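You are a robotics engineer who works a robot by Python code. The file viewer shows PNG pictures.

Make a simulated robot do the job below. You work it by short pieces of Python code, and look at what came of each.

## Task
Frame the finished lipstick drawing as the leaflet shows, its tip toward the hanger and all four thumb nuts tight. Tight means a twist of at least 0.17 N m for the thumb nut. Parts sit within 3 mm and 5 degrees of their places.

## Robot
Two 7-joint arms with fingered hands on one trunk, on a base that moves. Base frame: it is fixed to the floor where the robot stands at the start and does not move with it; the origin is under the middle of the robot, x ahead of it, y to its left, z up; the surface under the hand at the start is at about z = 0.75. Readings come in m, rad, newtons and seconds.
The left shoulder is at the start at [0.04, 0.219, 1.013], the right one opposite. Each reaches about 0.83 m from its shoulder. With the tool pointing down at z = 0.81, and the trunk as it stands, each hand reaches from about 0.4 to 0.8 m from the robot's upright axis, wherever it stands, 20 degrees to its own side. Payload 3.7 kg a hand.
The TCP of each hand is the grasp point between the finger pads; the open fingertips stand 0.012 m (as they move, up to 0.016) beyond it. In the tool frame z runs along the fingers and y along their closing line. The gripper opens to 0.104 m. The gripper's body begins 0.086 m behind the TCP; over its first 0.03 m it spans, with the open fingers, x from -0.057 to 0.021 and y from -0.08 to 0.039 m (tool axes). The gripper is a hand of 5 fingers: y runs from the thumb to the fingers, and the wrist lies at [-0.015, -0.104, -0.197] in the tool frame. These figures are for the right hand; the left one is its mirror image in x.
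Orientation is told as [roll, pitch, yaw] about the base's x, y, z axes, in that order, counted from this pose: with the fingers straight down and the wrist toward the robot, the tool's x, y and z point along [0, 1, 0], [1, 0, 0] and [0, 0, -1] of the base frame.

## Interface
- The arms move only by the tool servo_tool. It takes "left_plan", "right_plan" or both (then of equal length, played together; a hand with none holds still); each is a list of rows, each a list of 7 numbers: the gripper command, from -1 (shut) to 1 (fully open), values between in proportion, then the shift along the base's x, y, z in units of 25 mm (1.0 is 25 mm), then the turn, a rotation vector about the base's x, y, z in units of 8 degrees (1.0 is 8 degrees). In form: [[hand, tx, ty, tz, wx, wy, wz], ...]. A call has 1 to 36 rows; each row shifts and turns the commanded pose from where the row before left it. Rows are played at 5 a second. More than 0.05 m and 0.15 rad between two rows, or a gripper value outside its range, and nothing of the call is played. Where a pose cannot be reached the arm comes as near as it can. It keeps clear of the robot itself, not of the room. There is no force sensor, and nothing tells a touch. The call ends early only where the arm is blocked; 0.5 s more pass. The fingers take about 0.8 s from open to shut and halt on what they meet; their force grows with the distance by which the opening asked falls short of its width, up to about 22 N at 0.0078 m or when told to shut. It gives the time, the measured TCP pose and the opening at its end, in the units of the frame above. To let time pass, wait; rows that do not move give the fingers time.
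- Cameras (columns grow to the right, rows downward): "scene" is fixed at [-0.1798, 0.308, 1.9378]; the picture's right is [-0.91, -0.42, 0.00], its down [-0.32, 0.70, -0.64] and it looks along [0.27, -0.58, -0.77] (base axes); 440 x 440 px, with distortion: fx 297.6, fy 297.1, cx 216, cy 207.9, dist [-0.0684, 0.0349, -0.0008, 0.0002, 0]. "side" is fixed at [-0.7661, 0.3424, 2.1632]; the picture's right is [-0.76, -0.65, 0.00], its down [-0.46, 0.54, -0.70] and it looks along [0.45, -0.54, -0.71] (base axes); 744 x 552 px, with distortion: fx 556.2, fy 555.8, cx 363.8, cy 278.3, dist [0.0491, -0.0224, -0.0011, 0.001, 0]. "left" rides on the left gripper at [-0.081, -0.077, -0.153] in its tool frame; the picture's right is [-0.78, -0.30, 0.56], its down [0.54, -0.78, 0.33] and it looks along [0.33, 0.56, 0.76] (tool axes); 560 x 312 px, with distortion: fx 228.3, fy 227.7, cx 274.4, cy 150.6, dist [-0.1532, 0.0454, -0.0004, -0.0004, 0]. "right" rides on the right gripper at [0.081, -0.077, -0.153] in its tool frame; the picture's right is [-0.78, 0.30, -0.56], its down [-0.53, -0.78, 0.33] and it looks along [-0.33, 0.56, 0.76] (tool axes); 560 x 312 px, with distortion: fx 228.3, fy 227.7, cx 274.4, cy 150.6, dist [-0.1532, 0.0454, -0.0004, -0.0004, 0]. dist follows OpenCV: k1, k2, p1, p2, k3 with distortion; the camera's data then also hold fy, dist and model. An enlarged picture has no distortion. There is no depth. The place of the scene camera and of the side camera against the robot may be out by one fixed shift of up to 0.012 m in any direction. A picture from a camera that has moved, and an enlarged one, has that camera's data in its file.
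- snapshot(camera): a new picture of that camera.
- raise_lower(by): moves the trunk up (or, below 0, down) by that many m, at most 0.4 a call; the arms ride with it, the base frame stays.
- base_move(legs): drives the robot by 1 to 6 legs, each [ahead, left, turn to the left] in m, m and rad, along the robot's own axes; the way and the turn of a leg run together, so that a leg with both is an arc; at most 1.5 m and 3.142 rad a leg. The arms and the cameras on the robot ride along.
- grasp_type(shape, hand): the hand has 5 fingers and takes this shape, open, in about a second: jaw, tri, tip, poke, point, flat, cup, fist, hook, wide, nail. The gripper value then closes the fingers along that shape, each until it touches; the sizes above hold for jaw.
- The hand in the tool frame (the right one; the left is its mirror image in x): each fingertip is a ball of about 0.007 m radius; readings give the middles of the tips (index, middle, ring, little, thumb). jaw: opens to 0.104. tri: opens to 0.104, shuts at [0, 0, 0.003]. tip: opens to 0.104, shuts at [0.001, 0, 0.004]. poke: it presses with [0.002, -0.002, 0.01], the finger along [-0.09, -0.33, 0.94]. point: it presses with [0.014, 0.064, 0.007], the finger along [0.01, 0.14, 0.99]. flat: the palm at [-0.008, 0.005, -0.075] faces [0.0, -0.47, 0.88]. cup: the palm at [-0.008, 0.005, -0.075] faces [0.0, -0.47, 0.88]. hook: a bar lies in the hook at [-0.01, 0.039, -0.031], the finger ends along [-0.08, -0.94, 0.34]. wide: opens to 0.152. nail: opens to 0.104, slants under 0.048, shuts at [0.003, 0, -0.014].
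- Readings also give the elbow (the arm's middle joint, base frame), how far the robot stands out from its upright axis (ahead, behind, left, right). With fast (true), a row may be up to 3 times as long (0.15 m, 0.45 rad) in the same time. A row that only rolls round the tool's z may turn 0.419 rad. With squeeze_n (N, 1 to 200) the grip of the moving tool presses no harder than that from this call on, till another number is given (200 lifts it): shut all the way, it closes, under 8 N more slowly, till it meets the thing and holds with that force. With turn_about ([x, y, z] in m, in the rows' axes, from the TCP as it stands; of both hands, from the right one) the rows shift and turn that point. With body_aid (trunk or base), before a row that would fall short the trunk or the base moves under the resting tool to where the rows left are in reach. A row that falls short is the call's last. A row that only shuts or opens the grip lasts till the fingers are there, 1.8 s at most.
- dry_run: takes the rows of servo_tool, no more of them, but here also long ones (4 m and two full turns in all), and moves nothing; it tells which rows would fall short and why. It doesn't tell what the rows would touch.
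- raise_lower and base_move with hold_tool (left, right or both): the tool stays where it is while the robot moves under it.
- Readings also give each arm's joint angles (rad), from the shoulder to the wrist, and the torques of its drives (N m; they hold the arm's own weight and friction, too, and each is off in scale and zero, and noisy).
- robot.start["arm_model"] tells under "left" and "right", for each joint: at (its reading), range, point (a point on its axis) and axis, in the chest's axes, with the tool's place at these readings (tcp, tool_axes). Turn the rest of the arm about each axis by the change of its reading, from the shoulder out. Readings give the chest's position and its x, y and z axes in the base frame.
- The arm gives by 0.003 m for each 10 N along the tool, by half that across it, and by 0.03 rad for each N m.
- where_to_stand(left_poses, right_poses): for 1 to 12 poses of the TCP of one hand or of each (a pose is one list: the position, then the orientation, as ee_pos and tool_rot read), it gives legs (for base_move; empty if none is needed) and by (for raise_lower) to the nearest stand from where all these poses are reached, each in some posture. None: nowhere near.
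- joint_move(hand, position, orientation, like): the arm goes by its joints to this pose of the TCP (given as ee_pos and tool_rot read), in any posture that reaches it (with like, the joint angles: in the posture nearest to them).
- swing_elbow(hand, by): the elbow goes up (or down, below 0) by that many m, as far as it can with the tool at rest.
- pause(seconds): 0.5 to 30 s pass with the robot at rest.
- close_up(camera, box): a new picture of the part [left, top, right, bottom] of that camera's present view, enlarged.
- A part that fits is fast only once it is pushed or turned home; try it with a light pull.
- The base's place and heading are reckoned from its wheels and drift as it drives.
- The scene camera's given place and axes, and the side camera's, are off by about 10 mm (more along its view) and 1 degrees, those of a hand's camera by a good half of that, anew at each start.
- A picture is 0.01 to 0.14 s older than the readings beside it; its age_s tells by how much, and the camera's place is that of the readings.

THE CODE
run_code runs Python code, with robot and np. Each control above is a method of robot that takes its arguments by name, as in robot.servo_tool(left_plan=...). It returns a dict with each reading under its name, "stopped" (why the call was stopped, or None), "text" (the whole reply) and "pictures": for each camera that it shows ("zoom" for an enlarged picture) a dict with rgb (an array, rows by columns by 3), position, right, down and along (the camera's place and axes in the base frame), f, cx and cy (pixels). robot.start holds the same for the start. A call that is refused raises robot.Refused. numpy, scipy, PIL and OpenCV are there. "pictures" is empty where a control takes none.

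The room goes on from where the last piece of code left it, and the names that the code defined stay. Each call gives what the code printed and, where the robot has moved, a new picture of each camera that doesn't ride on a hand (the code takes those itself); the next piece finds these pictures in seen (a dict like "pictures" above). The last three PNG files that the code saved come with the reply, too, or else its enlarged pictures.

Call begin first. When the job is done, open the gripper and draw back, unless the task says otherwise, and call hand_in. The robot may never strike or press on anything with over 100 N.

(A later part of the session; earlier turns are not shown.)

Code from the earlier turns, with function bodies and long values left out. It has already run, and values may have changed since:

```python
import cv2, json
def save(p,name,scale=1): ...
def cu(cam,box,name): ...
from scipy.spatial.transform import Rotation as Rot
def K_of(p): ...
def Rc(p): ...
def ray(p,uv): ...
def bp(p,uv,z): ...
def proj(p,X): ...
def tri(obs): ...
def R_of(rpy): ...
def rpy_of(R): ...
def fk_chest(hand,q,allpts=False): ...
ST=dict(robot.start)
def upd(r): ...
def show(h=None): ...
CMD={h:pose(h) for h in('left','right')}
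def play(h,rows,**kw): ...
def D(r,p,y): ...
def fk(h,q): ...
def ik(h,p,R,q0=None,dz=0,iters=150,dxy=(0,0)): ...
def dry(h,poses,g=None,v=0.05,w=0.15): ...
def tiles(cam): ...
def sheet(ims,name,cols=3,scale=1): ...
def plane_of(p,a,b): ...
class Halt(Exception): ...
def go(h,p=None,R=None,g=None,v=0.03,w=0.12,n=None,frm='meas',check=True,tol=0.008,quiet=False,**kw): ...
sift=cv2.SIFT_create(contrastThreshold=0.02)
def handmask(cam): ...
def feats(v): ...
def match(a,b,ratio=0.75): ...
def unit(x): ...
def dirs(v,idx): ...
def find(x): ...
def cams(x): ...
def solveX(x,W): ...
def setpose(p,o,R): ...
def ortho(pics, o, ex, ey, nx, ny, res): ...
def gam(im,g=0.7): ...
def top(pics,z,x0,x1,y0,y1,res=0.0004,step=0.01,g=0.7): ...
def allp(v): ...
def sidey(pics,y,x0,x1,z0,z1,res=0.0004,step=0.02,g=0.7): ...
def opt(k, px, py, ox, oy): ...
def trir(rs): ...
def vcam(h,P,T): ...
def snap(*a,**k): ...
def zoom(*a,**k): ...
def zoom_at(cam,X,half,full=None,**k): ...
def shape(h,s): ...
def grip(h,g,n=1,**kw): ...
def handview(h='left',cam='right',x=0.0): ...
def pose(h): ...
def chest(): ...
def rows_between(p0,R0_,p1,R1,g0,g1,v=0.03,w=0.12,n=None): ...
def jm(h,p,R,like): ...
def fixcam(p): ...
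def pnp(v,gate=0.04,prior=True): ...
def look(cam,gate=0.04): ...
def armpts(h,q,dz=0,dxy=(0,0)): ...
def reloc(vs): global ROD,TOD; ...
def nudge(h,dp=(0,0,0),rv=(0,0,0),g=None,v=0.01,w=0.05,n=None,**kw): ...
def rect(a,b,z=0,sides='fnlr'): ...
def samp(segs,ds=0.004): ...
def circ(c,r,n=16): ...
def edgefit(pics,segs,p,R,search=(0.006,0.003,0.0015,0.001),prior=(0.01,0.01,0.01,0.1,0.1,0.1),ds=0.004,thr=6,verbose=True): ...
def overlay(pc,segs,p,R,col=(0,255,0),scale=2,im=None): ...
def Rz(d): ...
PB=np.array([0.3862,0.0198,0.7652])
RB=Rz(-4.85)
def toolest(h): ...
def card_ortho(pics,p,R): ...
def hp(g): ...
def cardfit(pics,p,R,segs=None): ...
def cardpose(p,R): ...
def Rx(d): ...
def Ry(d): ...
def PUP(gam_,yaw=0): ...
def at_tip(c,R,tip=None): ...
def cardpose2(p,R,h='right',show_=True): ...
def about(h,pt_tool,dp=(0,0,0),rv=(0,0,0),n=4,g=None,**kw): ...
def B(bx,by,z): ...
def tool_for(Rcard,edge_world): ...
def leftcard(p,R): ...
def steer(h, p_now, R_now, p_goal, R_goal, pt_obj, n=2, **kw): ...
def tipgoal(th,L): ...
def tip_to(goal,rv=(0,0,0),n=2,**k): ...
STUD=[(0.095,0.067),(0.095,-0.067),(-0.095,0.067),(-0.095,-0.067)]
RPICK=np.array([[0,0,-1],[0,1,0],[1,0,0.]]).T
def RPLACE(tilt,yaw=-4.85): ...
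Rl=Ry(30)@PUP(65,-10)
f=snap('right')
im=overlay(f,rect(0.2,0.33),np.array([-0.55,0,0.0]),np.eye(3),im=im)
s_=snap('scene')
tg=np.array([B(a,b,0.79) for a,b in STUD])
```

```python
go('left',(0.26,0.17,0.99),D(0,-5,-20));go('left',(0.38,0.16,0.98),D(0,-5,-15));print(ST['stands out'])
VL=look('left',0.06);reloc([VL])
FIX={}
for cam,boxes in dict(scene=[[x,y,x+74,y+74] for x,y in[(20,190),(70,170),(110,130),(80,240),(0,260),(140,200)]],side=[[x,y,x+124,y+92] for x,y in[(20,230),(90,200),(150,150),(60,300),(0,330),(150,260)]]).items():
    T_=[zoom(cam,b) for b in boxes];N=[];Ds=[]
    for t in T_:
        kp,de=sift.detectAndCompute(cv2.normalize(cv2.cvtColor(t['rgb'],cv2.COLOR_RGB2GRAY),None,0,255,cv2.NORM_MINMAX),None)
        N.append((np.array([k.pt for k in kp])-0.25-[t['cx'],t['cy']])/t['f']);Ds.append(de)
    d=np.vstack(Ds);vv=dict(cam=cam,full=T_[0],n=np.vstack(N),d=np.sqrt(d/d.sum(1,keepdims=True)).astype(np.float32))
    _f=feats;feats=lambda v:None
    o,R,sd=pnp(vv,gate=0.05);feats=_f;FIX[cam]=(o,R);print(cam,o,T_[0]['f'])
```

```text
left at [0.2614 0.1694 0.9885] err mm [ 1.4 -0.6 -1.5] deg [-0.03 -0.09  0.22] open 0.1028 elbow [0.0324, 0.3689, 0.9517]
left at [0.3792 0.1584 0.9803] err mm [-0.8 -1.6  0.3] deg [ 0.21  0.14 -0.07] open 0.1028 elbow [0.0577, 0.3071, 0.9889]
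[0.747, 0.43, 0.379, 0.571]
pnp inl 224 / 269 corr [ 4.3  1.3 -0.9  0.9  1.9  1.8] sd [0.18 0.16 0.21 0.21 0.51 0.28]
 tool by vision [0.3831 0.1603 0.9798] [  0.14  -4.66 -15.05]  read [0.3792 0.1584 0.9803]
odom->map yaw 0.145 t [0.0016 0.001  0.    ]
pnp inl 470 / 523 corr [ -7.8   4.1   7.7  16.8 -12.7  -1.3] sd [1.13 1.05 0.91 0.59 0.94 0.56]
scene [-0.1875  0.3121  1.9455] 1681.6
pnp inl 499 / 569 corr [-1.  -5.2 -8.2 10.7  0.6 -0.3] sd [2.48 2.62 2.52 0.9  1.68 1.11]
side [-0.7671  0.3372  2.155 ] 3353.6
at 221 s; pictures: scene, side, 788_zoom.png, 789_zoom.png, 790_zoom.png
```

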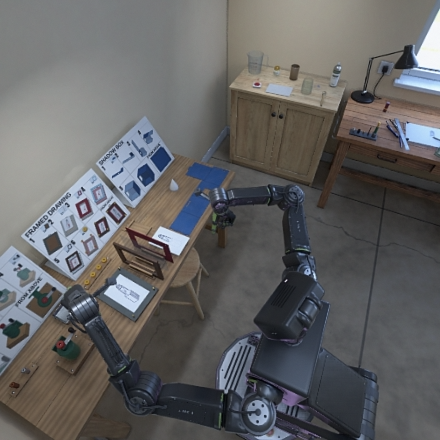

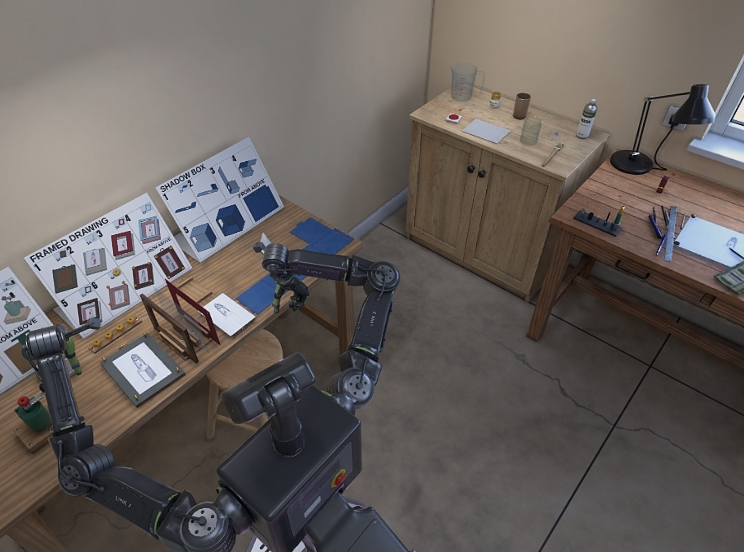

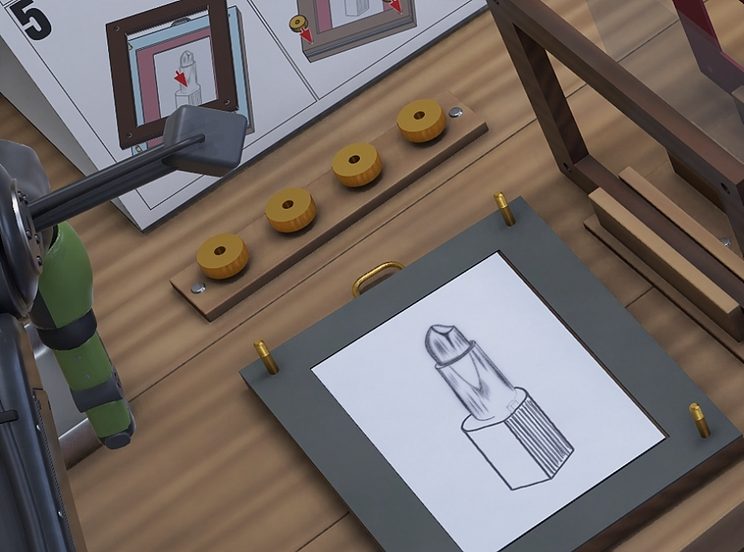

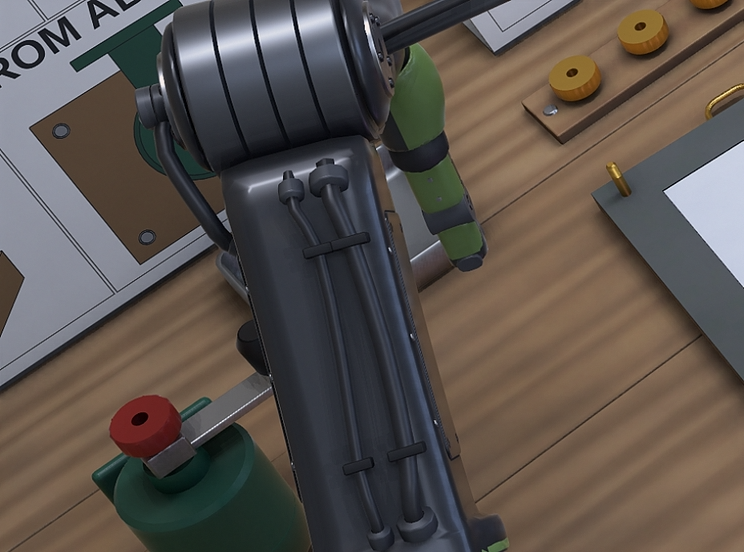

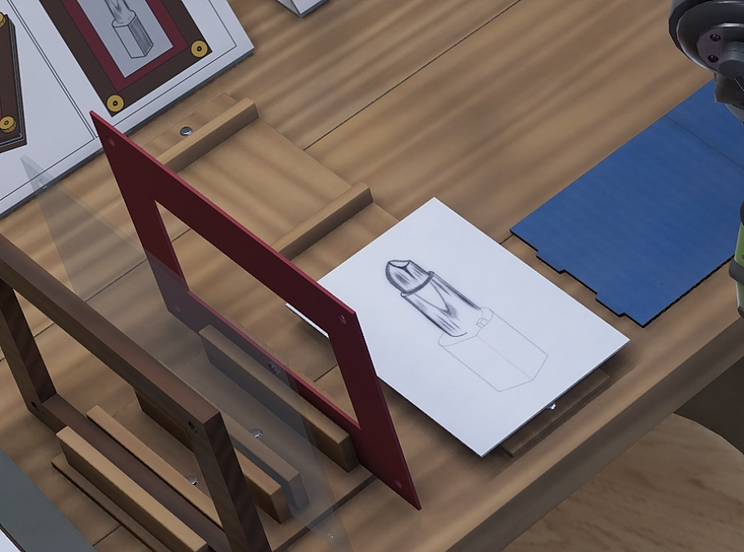

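```python
_fx=fixcam
def fixcam(p):
    if p['cam'] in FIX and 'raw' not in p: p['raw']=1;setpose(p,*FIX[p['cam']]);return p
    return _fx(p)
CMD['right']=pose('right')
go('right',(0.22,-0.35,1.0),Ry(-35)@PUP(65,-10))
pt=np.array([0.235,-0.27,1.0]);Rt=Ry(15)@RPICK
q0=np.array(ST['right_joint angles'])
for like in([1.2,1.1,-1.0,2.1,-2.2,0.4,1.5],[1.2,1.1,-1.0,2.1,0.9,-0.5,-1.0],[1.8,1.2,-1.5,2.1,-1.5,0.3,1.0]):
    ql,er=ik('right',pt,Rt,q0=like);print(q0,ql.round(2),er,armpts('right',ql))
    print(np.array([fk('right',q0+(ql-q0)*s)[0] for s in np.linspace(0,1,7)]).round(2).tolist())
print(dry('right',[(pt,Rt)])['text'])
```

```text
right at [ 0.2216 -0.3508  1.0011] err mm [ 1.6 -0.8  1.1] deg [-0.12  0.23 -0.29] open 0.0473 elbow [-0.1326, -0.5036, 1.063]
[ 2.218  1.171 -1.7    1.857 -1.724  1.641 -0.703] [ 1.21  1.42 -0.88  2.08 -1.46  0.53  1.74] 1.7219396953100874e-06 (array([-0.1812, -0.5309,  0.9709]), array([ 0.0483, -0.3744,  1.0655]))
[[0.22, -0.35, 1.0], [0.24, -0.32, 1.0], [0.25, -0.3, 1.0], [0.26, -0.29, 1.0], [0.25, -0.28, 0.99], [0.25, -0.28, 1.0], [0.24, -0.27, 1.0]]
[ 2.218  1.171 -1.7    1.857 -1.724  1.641 -0.703] [ 1.33  1.43 -1.01  2.08  1.7  -0.51 -1.4 ] 9.794048917094083e-07 (array([-0.1832, -0.5314,  0.977 ]), array([ 0.0484, -0.3744,  1.0656]))
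[[0.22, -0.35, 1.0], [0.18, -0.21, 1.0], [0.14, -0.14, 1.09], [0.15, -0.16, 1.18], [0.21, -0.23, 1.2], [0.26, -0.28, 1.12], [0.24, -0.27, 1.0]]
[ 2.218  1.171 -1.7    1.857 -1.724  1.641 -0.703] [ 1.81  1.45 -1.53  2.08 -1.39  0.44  1.72] 1.7286873606966634e-06 (array([-0.1891, -0.5322,  0.9957]), array([ 0.0483, -0.3744,  1.0655]))
[[0.22, -0.35, 1.0], [0.24, -0.33, 1.0], [0.25, -0.31, 1.0], [0.25, -0.3, 1.0], [0.25, -0.29, 1.0], [0.24, -0.28, 1.0], [0.24, -0.27, 1.0]]
every row is in reach
right fingertips at the last pose, as now bent (base frame): [[0.233, -0.24, 0.989], [0.238, -0.24, 1.007], [0.184, -0.277, 1.038], [0.181, -0.278, 1.051], [0.234, -0.302, 0.998]]
at 223 s; pictures: scene, side
```

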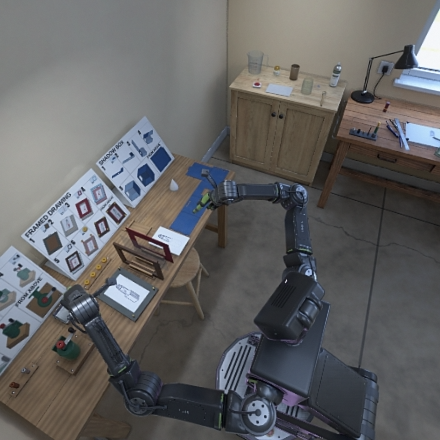

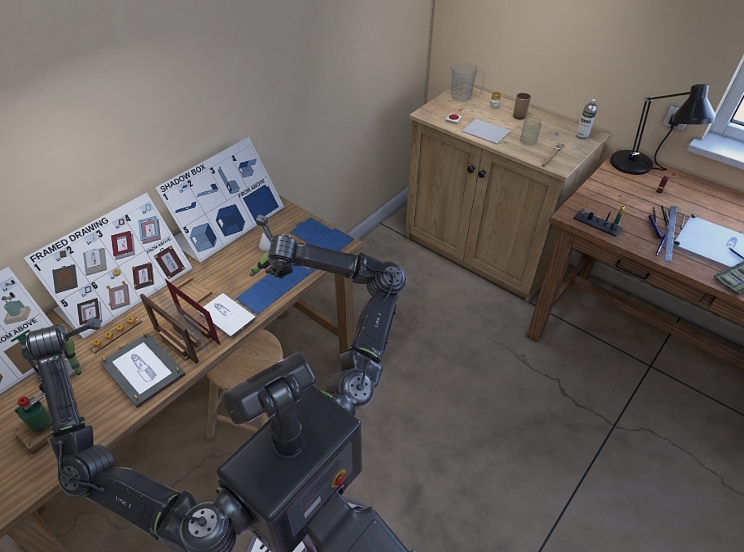

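```python
jm('right',pt,Rt,[1.33,1.43,-1.01,2.08,1.7,-0.51,-1.4])
go('right',(0.235,-0.186,0.93),RPICK,g=-0.7);show('right')
go('right',(0.235,-0.186,0.835),RPICK,v=0.02);show('right')
MATSEG=rect(0.108,0.08)+rect(0.074,0.0385)
HOLES=sum([circ((a,b,0),0.0035,10) for a,b in STUD],[])
RSTAND=Rx(-90)  # panel z (its upper face when laid) points to +y
print(RSTAND)
def views(Xs,half=20,cams=('left','scene','side')):
    out=[]
    for c in cams:
        f=snap(c);z=zoom_at(c,Xs,half if c in('left','right') else half*0.6,full=f)
        if c=='left': setpose(z,VL['full']['position'],Rc(VL['full']))
        out.append(z)
    return out
pm=np.array([0.3856,-0.185,0.835])
Xs=[pm+RSTAND@np.array([a,b,0]) for a in(-.108,.108) for b in(-.08,.08)]
vs=views(Xs,cams=('scene','side'));fr=snap('right')
pm,Rm=edgefit(vs,MATSEG,pm,RSTAND,search=(0.003,0.002,0.001))
save({'rgb':overlay(fr,MATSEG,pm,Rm)},'a.png');save({'rgb':overlay(vs[1],MATSEG,pm,Rm,scale=1)},'b.png');print(toolest('right')[0])
```

```text
right pos [ 0.2324 -0.272   0.9999] rpy [-75.17   0.11  89.67] open 0.0473 q [ 1.67  1.44 -1.34  2.08  1.72 -0.49 -1.39] t 227.7
right at [ 0.2345 -0.1856  0.9299] err mm [-0.5  0.4 -0.1] deg [0.11 0.33 0.27] open 0.0164 elbow [-0.1514, -0.5185, 0.9189]
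right pos [ 0.2324 -0.1872  0.9299] rpy [-89.67  -0.11  90.13] open 0.0164 q [ 0.92  1.26 -0.96  2.28  0.17 -0.32 -0.33] t 229.0
right at [ 0.2353 -0.186   0.8354] err mm [0.3 0.  0.4] deg [ 0.4  -0.3  -0.13] open 0.014 elbow [-0.1734, -0.4983, 0.8451]
right pos [ 0.2332 -0.1876  0.8354] rpy [-90.3   -0.4   89.73] open 0.014 q [ 0.41  1.11 -0.7   2.19 -0.26 -0.22 -0.22] t 230.5
[[ 1. -0.  0.]
 [ 0.  0.  1.]
 [-0. -1.  0.]]
fit [ 0.3841 -0.1853  0.836 ] rpy [-90.85  -0.18   0.02] inl 375 / 525 sd [0.21 0.15 0.36 0.5  1.21 0.47]
[ 0.2338 -0.1856  0.8354]
at 231 s; pictures: scene, side, a.png, b.png
```

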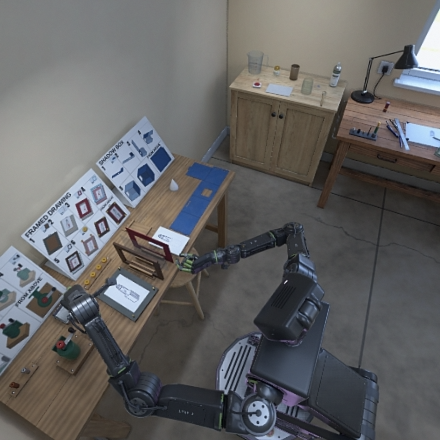

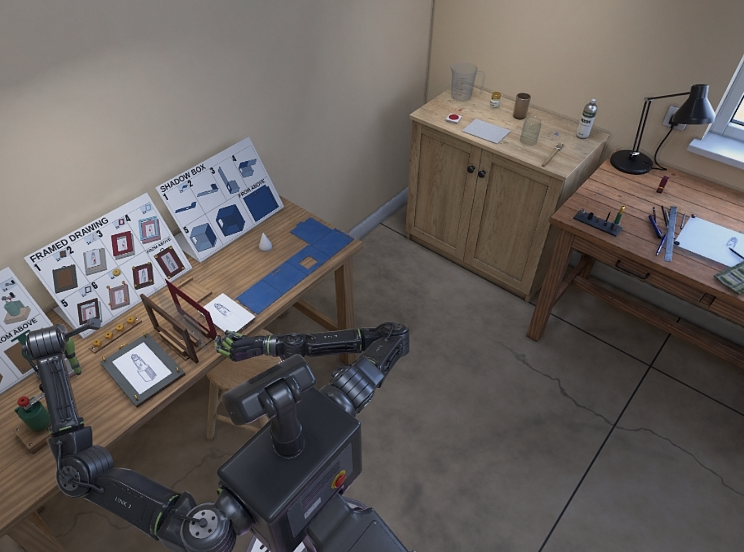

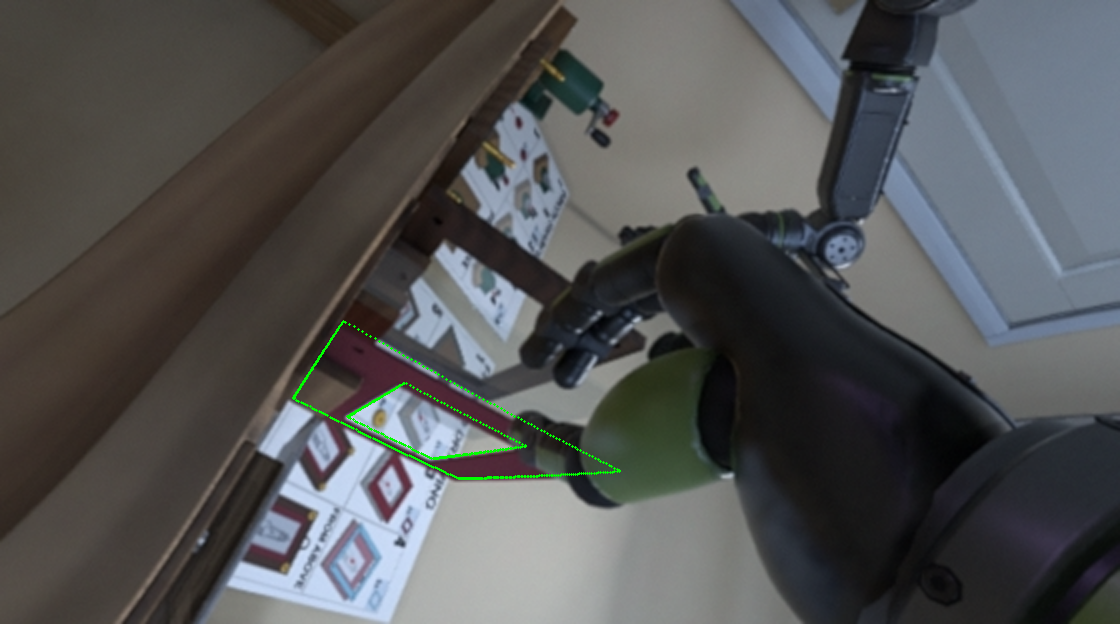

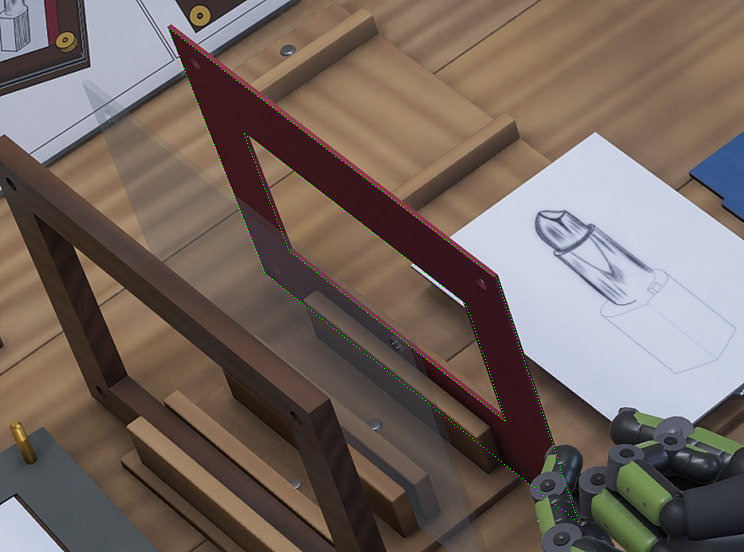

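```python
P,T=toolest('right');nudge('right',np.array([0.268,-0.186,0.835])-P,rv=np.degrees(Rot.from_matrix(RPICK@T.T).as_rotvec()),v=0.012)
P,T=toolest('right');print(P);nudge('right',np.array([0.2835,-0.186,0.835])-P,v=0.005)
P,T=toolest('right');print(P)
vs=views([P],half=45,cams=('side','right'));sheet(vs,'a.png',2)
```

```text
right at [ 0.2709 -0.1864  0.8352] err mm [ 1.7 -0.   0.6] deg [ 0.11 -0.25  0.13] open 0.014 elbow [-0.1466, -0.4906, 0.8507]
[ 0.2696 -0.1869  0.8349]
right at [ 0.2833 -0.185   0.8342] err mm [ 0.2  0.5 -0.5] deg [ 0.11 -0.25  0.13] open 0.014 elbow [-0.1359, -0.4868, 0.8485]
[ 0.2825 -0.1846  0.8332]
at 233 s; pictures: scene, side, a.png
```

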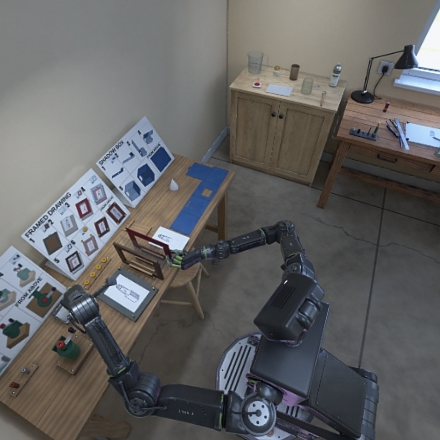

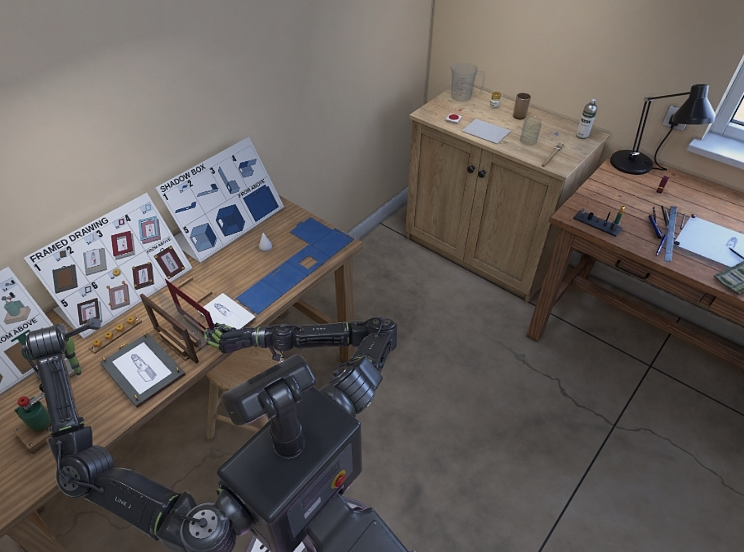

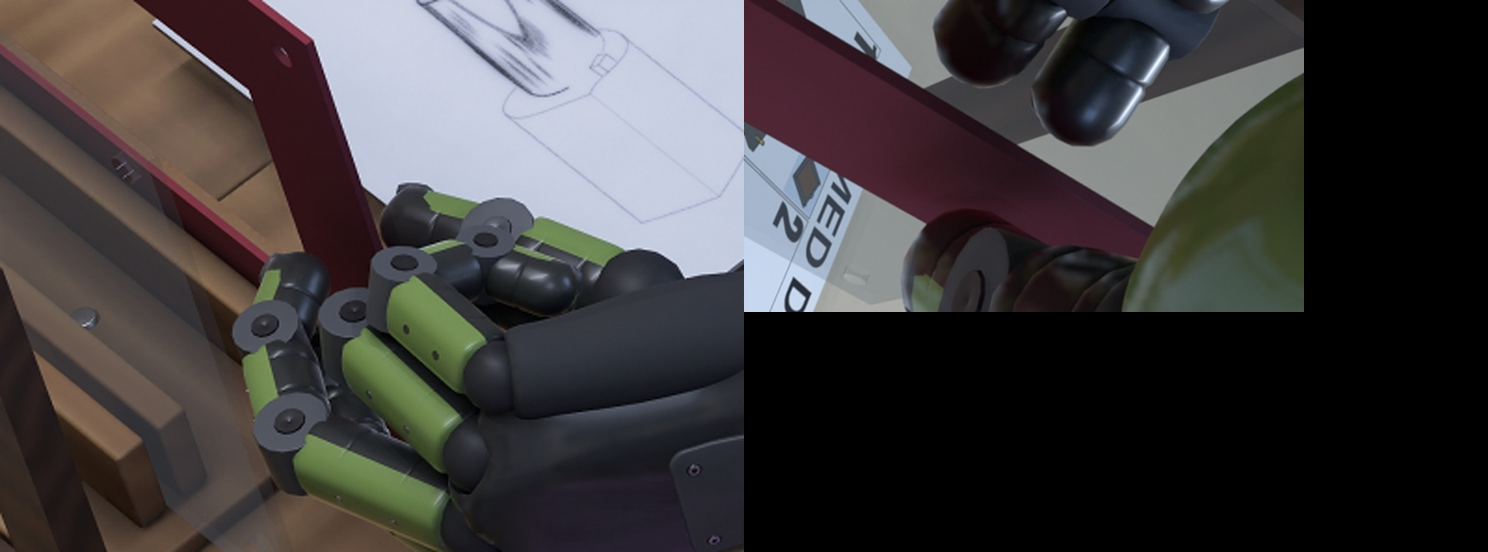

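```python
nudge('right',(0.0015,-0.0008,0.0012))
grip('right',-1,squeeze_n=200)
def panelfit(segs,p,R,cams=('scene','side','left'),search=(0.005,0.003,0.0015,0.001),half=20,**k):
    Xs=[p+R@np.array([a,b,0]) for a in(-.108,.108) for b in(-.08,.08)]
    vs=views(Xs,half=half,cams=cams);p,R=edgefit(vs,segs,p,R,search=search,**k);P,T=toolest('right')
    print('   in tool',T.T@(p-P),'rel deg',Rot.from_matrix(RSTAND.T@RPICK@T.T@R).as_euler('xyz',degrees=True).round(2))
    return p,R,vs
pm,Rm,vs=panelfit(MATSEG,pm,Rm,cams=('scene','side'))
nudge('right',(0,0,0.012),v=0.004)
pm,Rm,vs=panelfit(MATSEG,pm+[0,0,0.011],Rm,cams=('scene','side'));print(ST['right_fingertips'])
save({'rgb':overlay(vs[1],MATSEG,pm,Rm,scale=1)},'a.png')
```

```text
right at [ 0.2848 -0.1868  0.836 ] err mm [ 0.2 -0.5  0.1] deg [ 0.11 -0.25  0.13] open 0.014 elbow [-0.1333, -0.4877, 0.8525]
right open 0.0 [[0.014, 0.0048, 0.0032], [-0.0065, 0.0042, 0.0032], [-0.025, -0.0068, -0.0596], [-0.0355, -0.008, -0.0649], [0.0011, -0.0056, 0.0029]]
fit [ 0.3844 -0.1851  0.8358] rpy [-91.65  -0.69   0.15] inl 319 / 536 sd [0.21 0.14 0.33 0.49 1.16 0.42]
   in tool [0.0011 0.0001 0.1004] rel deg [-1.42  0.25 -0.65]
right at [ 0.2852 -0.1875  0.8457] err mm [ 0.6 -1.2 -2.2] deg [ 0.22 -0.19  0.24] open 0.0 elbow [-0.1304, -0.4927, 0.8612]
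fit [ 0.3845 -0.1858  0.8433] rpy [-90.97   1.31   0.11] inl 333 / 519 sd [0.25 0.16 0.38 0.52 1.37 0.44]
   in tool [0.0028 0.0007 0.1   ] rel deg [-0.76  0.2   1.2 ]
[[0.0105, 0.0039, 0.004], [-0.01, 0.005, 0.0036], [-0.025, -0.0059, -0.0653], [-0.0372, -0.0064, -0.0705], [-0.0007, -0.006, 0.0032]]
at 236 s; pictures: scene, side, a.png
```

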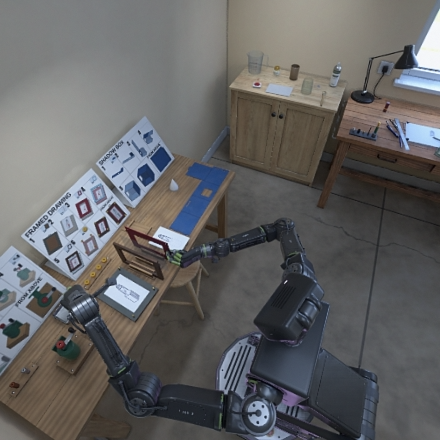

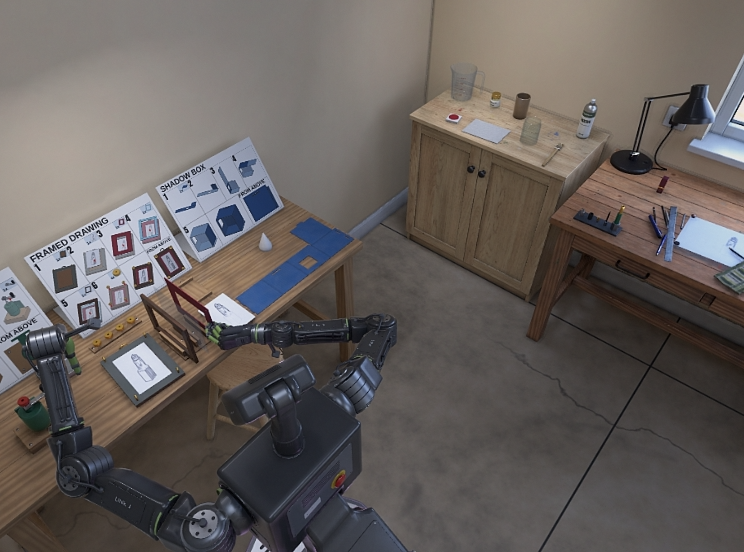

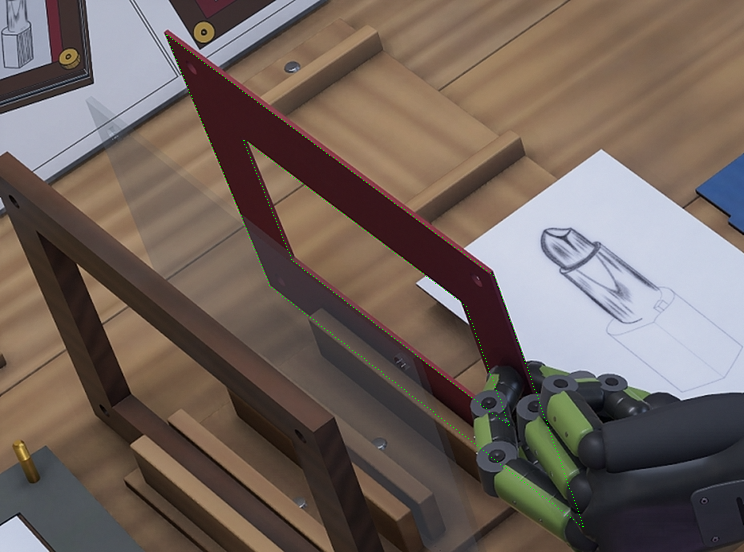

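```python
nudge('right',(0,0,0.012),v=0.006)
pm,Rm,vs=panelfit(MATSEG,pm+[0,0,0.011],Rm,cams=('scene','side'));print(ST['right_fingertips'])
upd(robot.pause(seconds=3))
pm,Rm,vs=panelfit(MATSEG,pm,Rm,cams=('scene','side'));print(ST['right_fingertips'])
save({'rgb':overlay(vs[1],MATSEG,pm,Rm,scale=1)},'a.png')
```

```text
right at [ 0.2846 -0.1872  0.8601] err mm [-0.  -0.9  0.2] deg [ 0.11 -0.19  0.24] open 0.0 elbow [-0.1281, -0.4944, 0.8723]
fit [ 0.3841 -0.1853  0.8567] rpy [-91.45   1.09   0.12] inl 340 / 546 sd [0.21 0.14 0.33 0.43 1.1  0.46]
   in tool [0.0022 0.0009 0.1   ] rel deg [-1.15  0.19  0.95]
[[0.0098, 0.005, 0.0042], [-0.0105, 0.0044, 0.0033], [-0.0252, -0.0046, -0.0644], [-0.0373, -0.0055, -0.071], [-0.0007, -0.006, 0.0032]]
fit [ 0.3841 -0.1854  0.8555] rpy [-91.48   1.43   0.16] inl 346 / 542 sd [0.22 0.15 0.35 0.45 1.14 0.45]
   in tool [0.0032 0.0007 0.1002] rel deg [-1.28  0.15  1.28]
[[0.0082, 0.0037, 0.0038], [-0.0105, 0.0044, 0.0033], [-0.0252, -0.0046, -0.0644], [-0.0373, -0.0055, -0.071], [-0.0007, -0.006, 0.0032]]
at 240 s; pictures: scene, side, a.png
```

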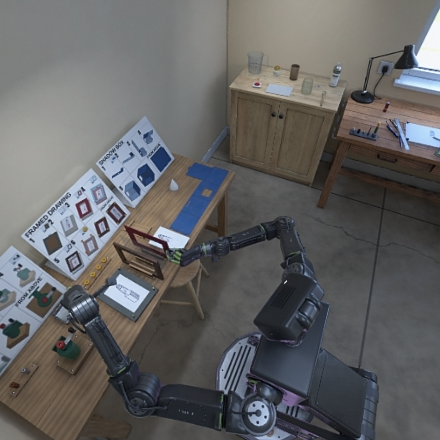

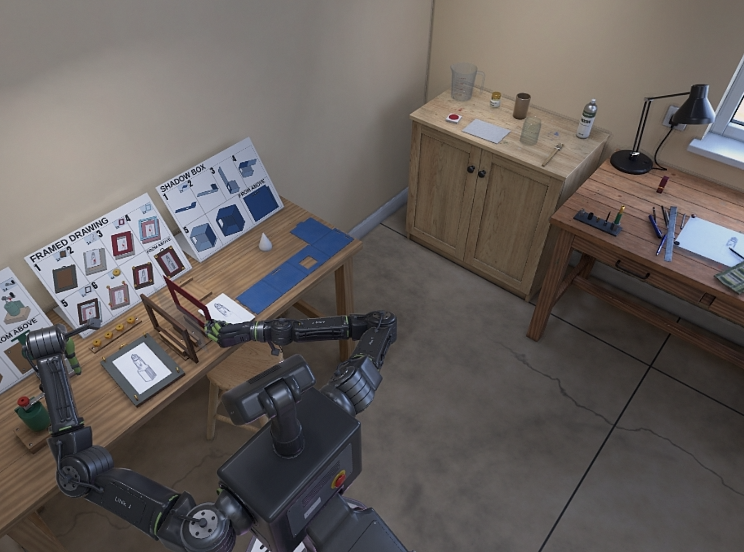

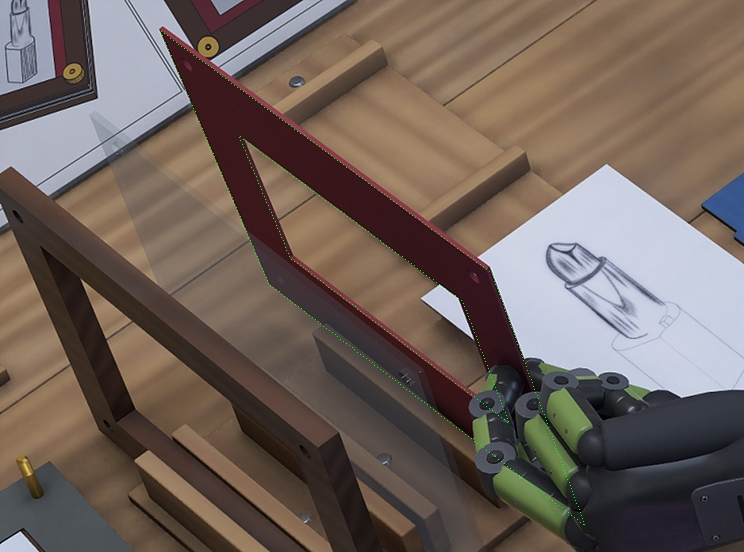

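```python
P,T=toolest('right');PIN=(T.T@(pm-P),T.T@Rm)
nudge('right',(0,0,0.015),v=0.008)
go('right',(0.285,-0.196,1.03),RPICK,frm='cmd',v=0.025);show('right')
go('right',(0.285,-0.17,1.03),Rx(45)@RPICK,frm='cmd',w=0.13)
go('right',(0.285,-0.12,1.01),RPLACE(0,0),frm='cmd',w=0.13);show('right')
P,T=toolest('right');pm,Rm=P+T@PIN[0],T@PIN[1]
pm,Rm,vs=panelfit(MATSEG,pm,Rm,cams=('scene','side'),search=(0.012,0.006,0.003,0.0015,0.001));print(ST['right_fingertips'])
save({'rgb':overlay(vs[1],MATSEG,pm,Rm,scale=1)},'a.png');save({'rgb':overlay(snap('right'),MATSEG,pm,Rm)},'b.png')
```

```text
right at [ 0.2851 -0.1861  0.875 ] err mm [0.5 0.2 0.1] deg [ 0.11 -0.19  0.24] open 0.0 elbow [-0.1253, -0.498, 0.8823]
right at [ 0.2867 -0.1972  1.0297] err mm [ 1.7 -1.2 -0.3] deg [ 0.06 -0.01  0.21] open 0.0 elbow [-0.1196, -0.5094, 1.0014]
right pos [ 0.2846 -0.1989  1.0297] rpy [-90.01  -0.06  90.07] open 0.0 q [ 1.76  1.21 -1.55  2.06  0.72 -0.26 -0.58] t 242.6
right at [ 0.2853 -0.1709  1.0311] err mm [ 0.3 -0.9  1.1] deg [-0.14 -0.09 -0.33] open 0.0 elbow [-0.0872, -0.4381, 0.8132]
right at [ 0.2867 -0.1208  1.0094] err mm [ 1.7 -0.8 -0.6] deg [ 0.12  0.18 -0.26] open 0.0 elbow [-0.1132, -0.1693, 0.6938]
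right pos [ 0.2848 -0.1225  1.0094] rpy [ 34.32 -89.78 -34.72] open 0.0 q [ 0.38 -0.15 -0.19  2.05 -0.63 -0.26  0.42] t 246.4
fit [ 0.3843 -0.1101  1.0106] rpy [-4.71  1.82  3.92] inl 164 / 424 sd [0.29 0.15 0.34 1.62 1.13 1.11]
   in tool [0.0104 0.0008 0.098 ] rel deg [-4.87  1.7   4.24]
[[0.0078, 0.0033, 0.0039], [-0.011, 0.0064, 0.0034], [-0.0252, -0.0046, -0.0644], [-0.0373, -0.0055, -0.071], [-0.0018, -0.0068, 0.0034]]
at 246 s; pictures: scene, side, a.png, b.png
```

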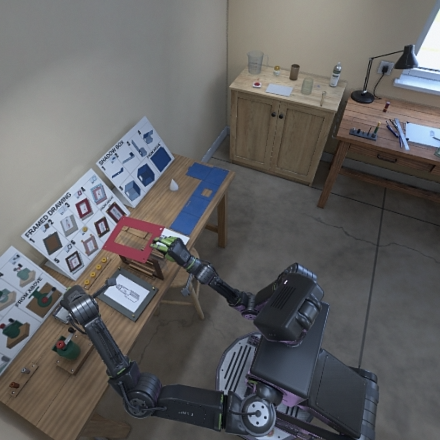

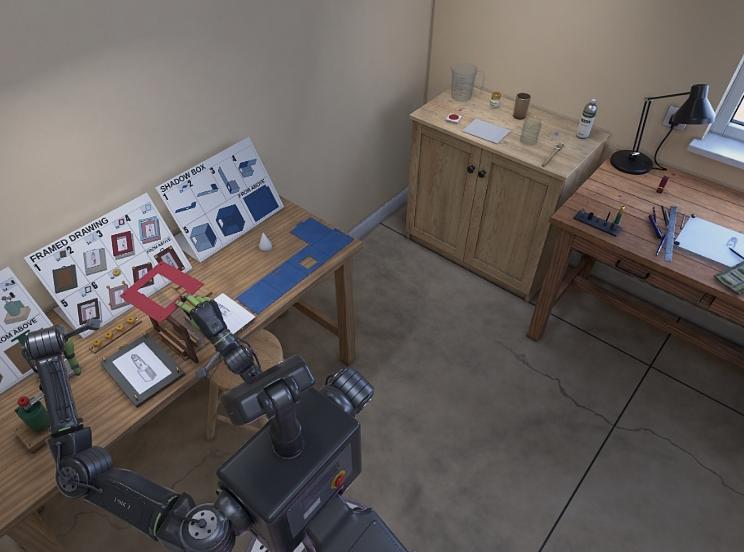

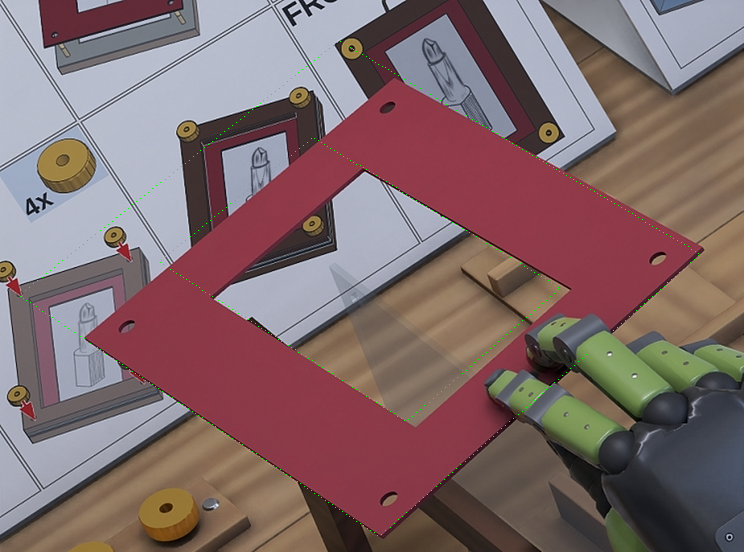

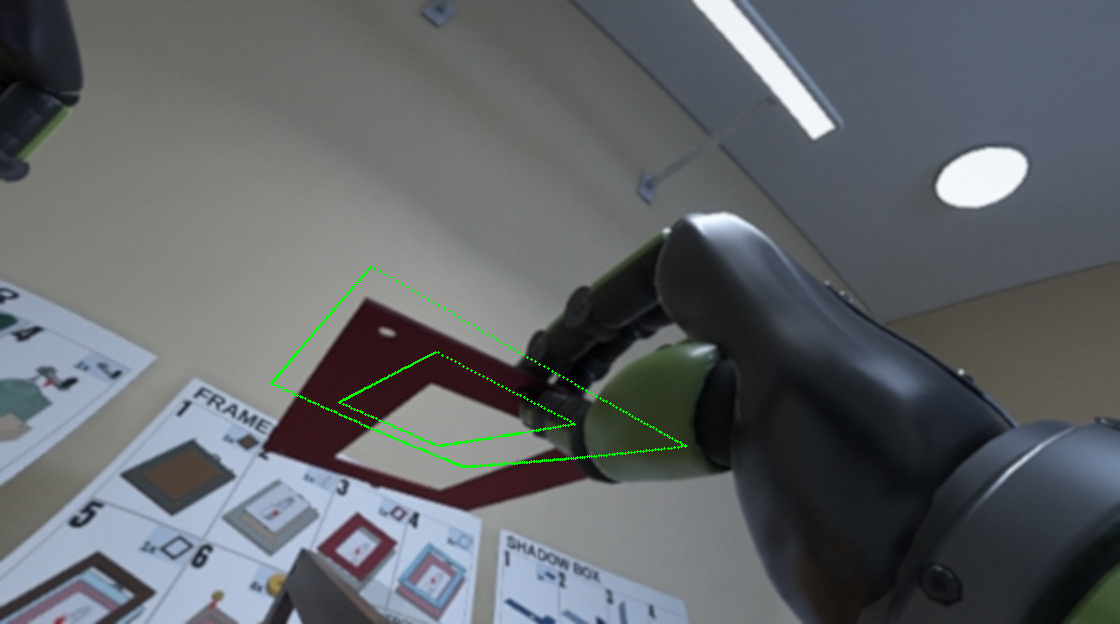

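```python
P,T=toolest('right');piv=P+T@np.array([0,0,0.003])
R1=Ry(15)@T@PIN[1];p1=piv+Ry(15)@(P+T@PIN[0]-piv)
pm,Rm,vs=panelfit(MATSEG,p1,R1,cams=('scene','side'),search=(0.012,0.006,0.003,0.0015,0.001))
upd(robot.pause(seconds=2))
pm,Rm,vs=panelfit(MATSEG,pm,Rm,cams=('scene','side'));print(ST['right_fingertips'])
save({'rgb':overlay(vs[1],MATSEG,pm,Rm,scale=1)},'a.png');save({'rgb':overlay(snap('right'),MATSEG,pm,Rm)},'b.png')
```

```text
fit [ 0.3822 -0.1191  0.9919] rpy [-8.93 12.32 -0.63] inl 327 / 469 sd [0.21 0.11 0.25 1.02 0.94 0.56]
   in tool [ 0.0014 -0.0178  0.096 ] rel deg [-9.08 12.18 -0.34]
fit [ 0.3842 -0.1185  0.9879] rpy [-4.7  12.72  1.22] inl 375 / 506 sd [0.21 0.12 0.28 1.03 0.84 0.68]
   in tool [ 0.0015 -0.022   0.0978] rel deg [-4.76 12.65  1.54]
[[0.0091, 0.0032, 0.0043], [-0.0121, 0.0061, 0.0033], [-0.0252, -0.0046, -0.0644], [-0.0373, -0.0055, -0.071], [-0.0011, -0.0052, 0.0023]]
at 248 s; pictures: scene, side, a.png, b.png
```

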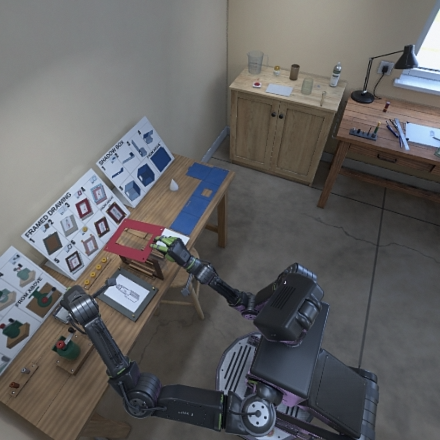

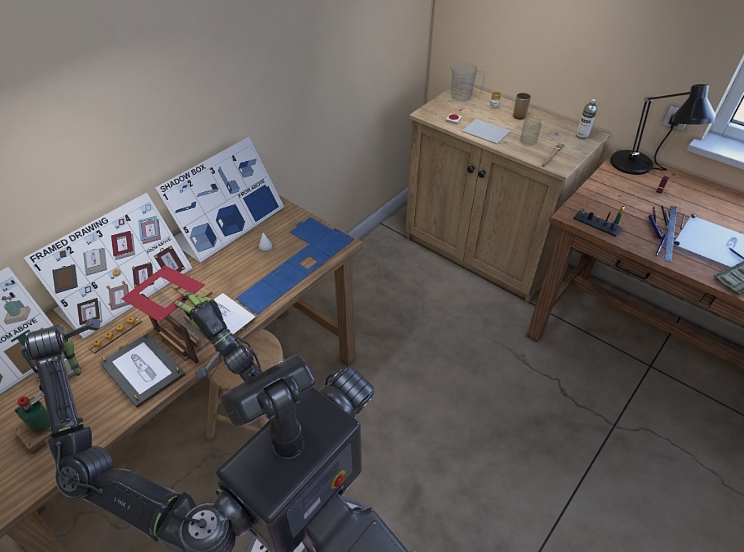

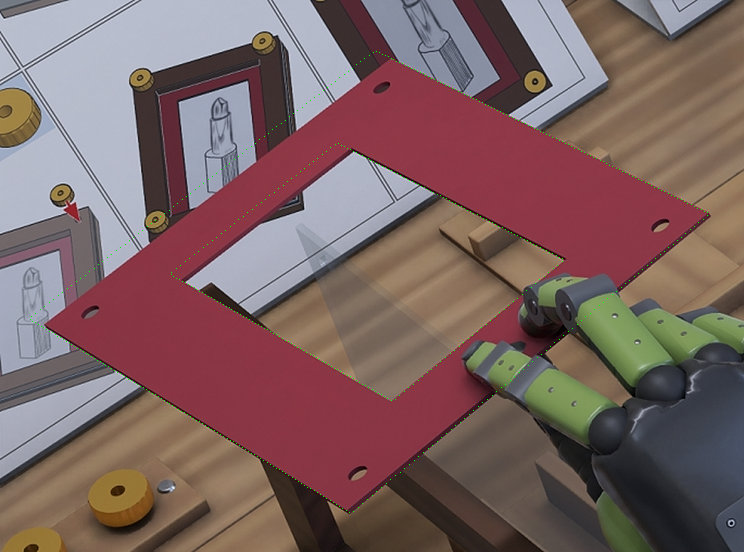

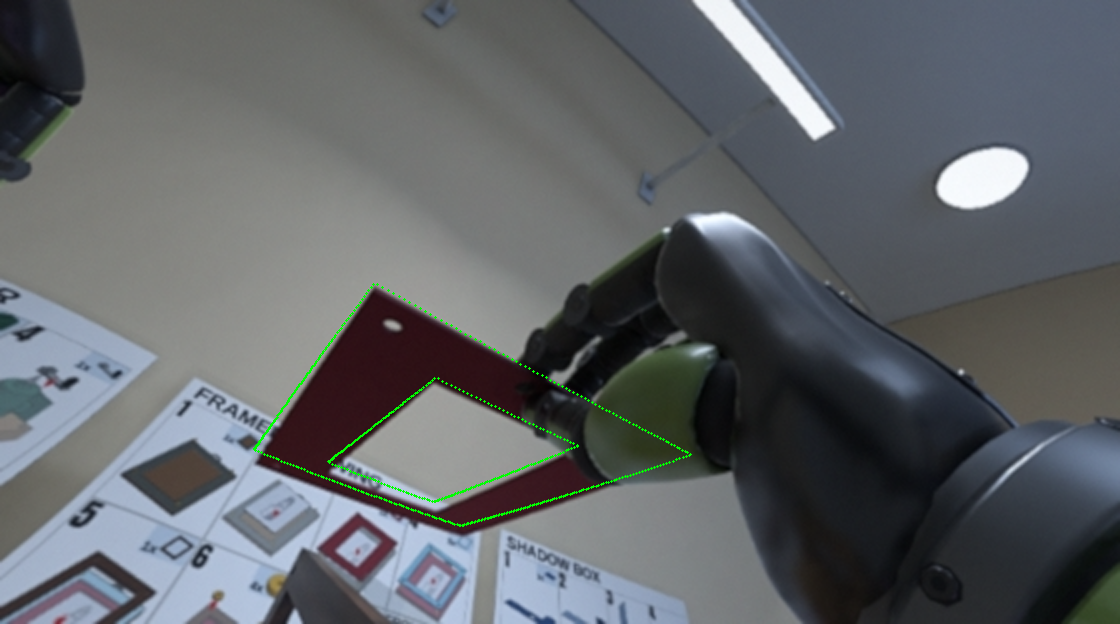

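```python
def infit(segs,droop=None,cams=('scene','side','left','right'),search=(0.012,0.008,0.004,0.002,0.001)):
    global PIN
    P,T=toolest('right');p,R=P+T@PIN[0],T@PIN[1]
    if droop:
        piv=P+T@np.array([0,0,0.003]);Q=Rot.from_rotvec(np.radians(droop)*T[:,0]).as_matrix();p=piv+Q@(p-piv);R=Q@R
    p,R,vs=panelfit(segs,p,R,cams=cams,search=search);PIN=(T.T@(p-P),T.T@R)
    H=np.array([RB.T@(p+R@np.array([a,b,0])-PB)-[a,b,0] for a,b in STUD]);print('   holes-studs mm (FL,FR,NL,NR)',(H*1000).round(1).tolist())
    return p,R,vs
P,T=toolest('right');PIN=(T.T@(pm-P),T.T@Rm)
go('right',(0.286,0.015,0.99),RPLACE(-6),frm='cmd',v=0.025)
go('right',(0.286,0.028,0.87),RPLACE(-6),frm='cmd',v=0.02);show('right')
pm,Rm,vs=infit(MATSEG,3);print(ST['right_fingertips'])
sheet([overlay(v_,MATSEG,pm,Rm,scale=1) for v_ in vs],'a.png',2)
```

```text
right at [0.2852 0.0143 0.9882] err mm [-0.8 -0.7 -1.8] deg [-0.18 -0.1   0.  ] open 0.0 elbow [0.0213, -0.2645, 0.8165]
right at [0.2865 0.028  0.8689] err mm [ 0.5  0.  -1.1] deg [-0.15 -0.22 -0.11] open 0.0 elbow [-0.0058, -0.2463, 0.7752]
right pos [0.2849 0.0263 0.8689] rpy [-178.82  -83.77  173.72] open 0.0 q [ 0.86  0.14 -1.41  1.45 -1.48 -1.44  1.76] t 254.5
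fit [0.3844 0.018  0.8549] rpy [-3.54  9.45 -5.64] inl 430 / 1085 sd [0.05 0.03 0.06 0.95 0.51 0.46]
   in tool [-0.0022 -0.0258  0.097 ] rel deg [-3.5  15.73 -0.67]
   holes-studs mm (FL,FR,NL,NR) [[-2.7, -3.3, 70.1], [-3.2, -3.1, 78.2], [-0.1, -0.8, 101.3], [-0.6, -0.5, 109.4]]
[[0.0063, 0.0053, 0.0035], [-0.0128, 0.0064, 0.0033], [-0.0252, -0.0046, -0.0644], [-0.0373, -0.0055, -0.071], [-0.0015, -0.0045, 0.0019]]
at 255 s; pictures: scene, side, a.png
```

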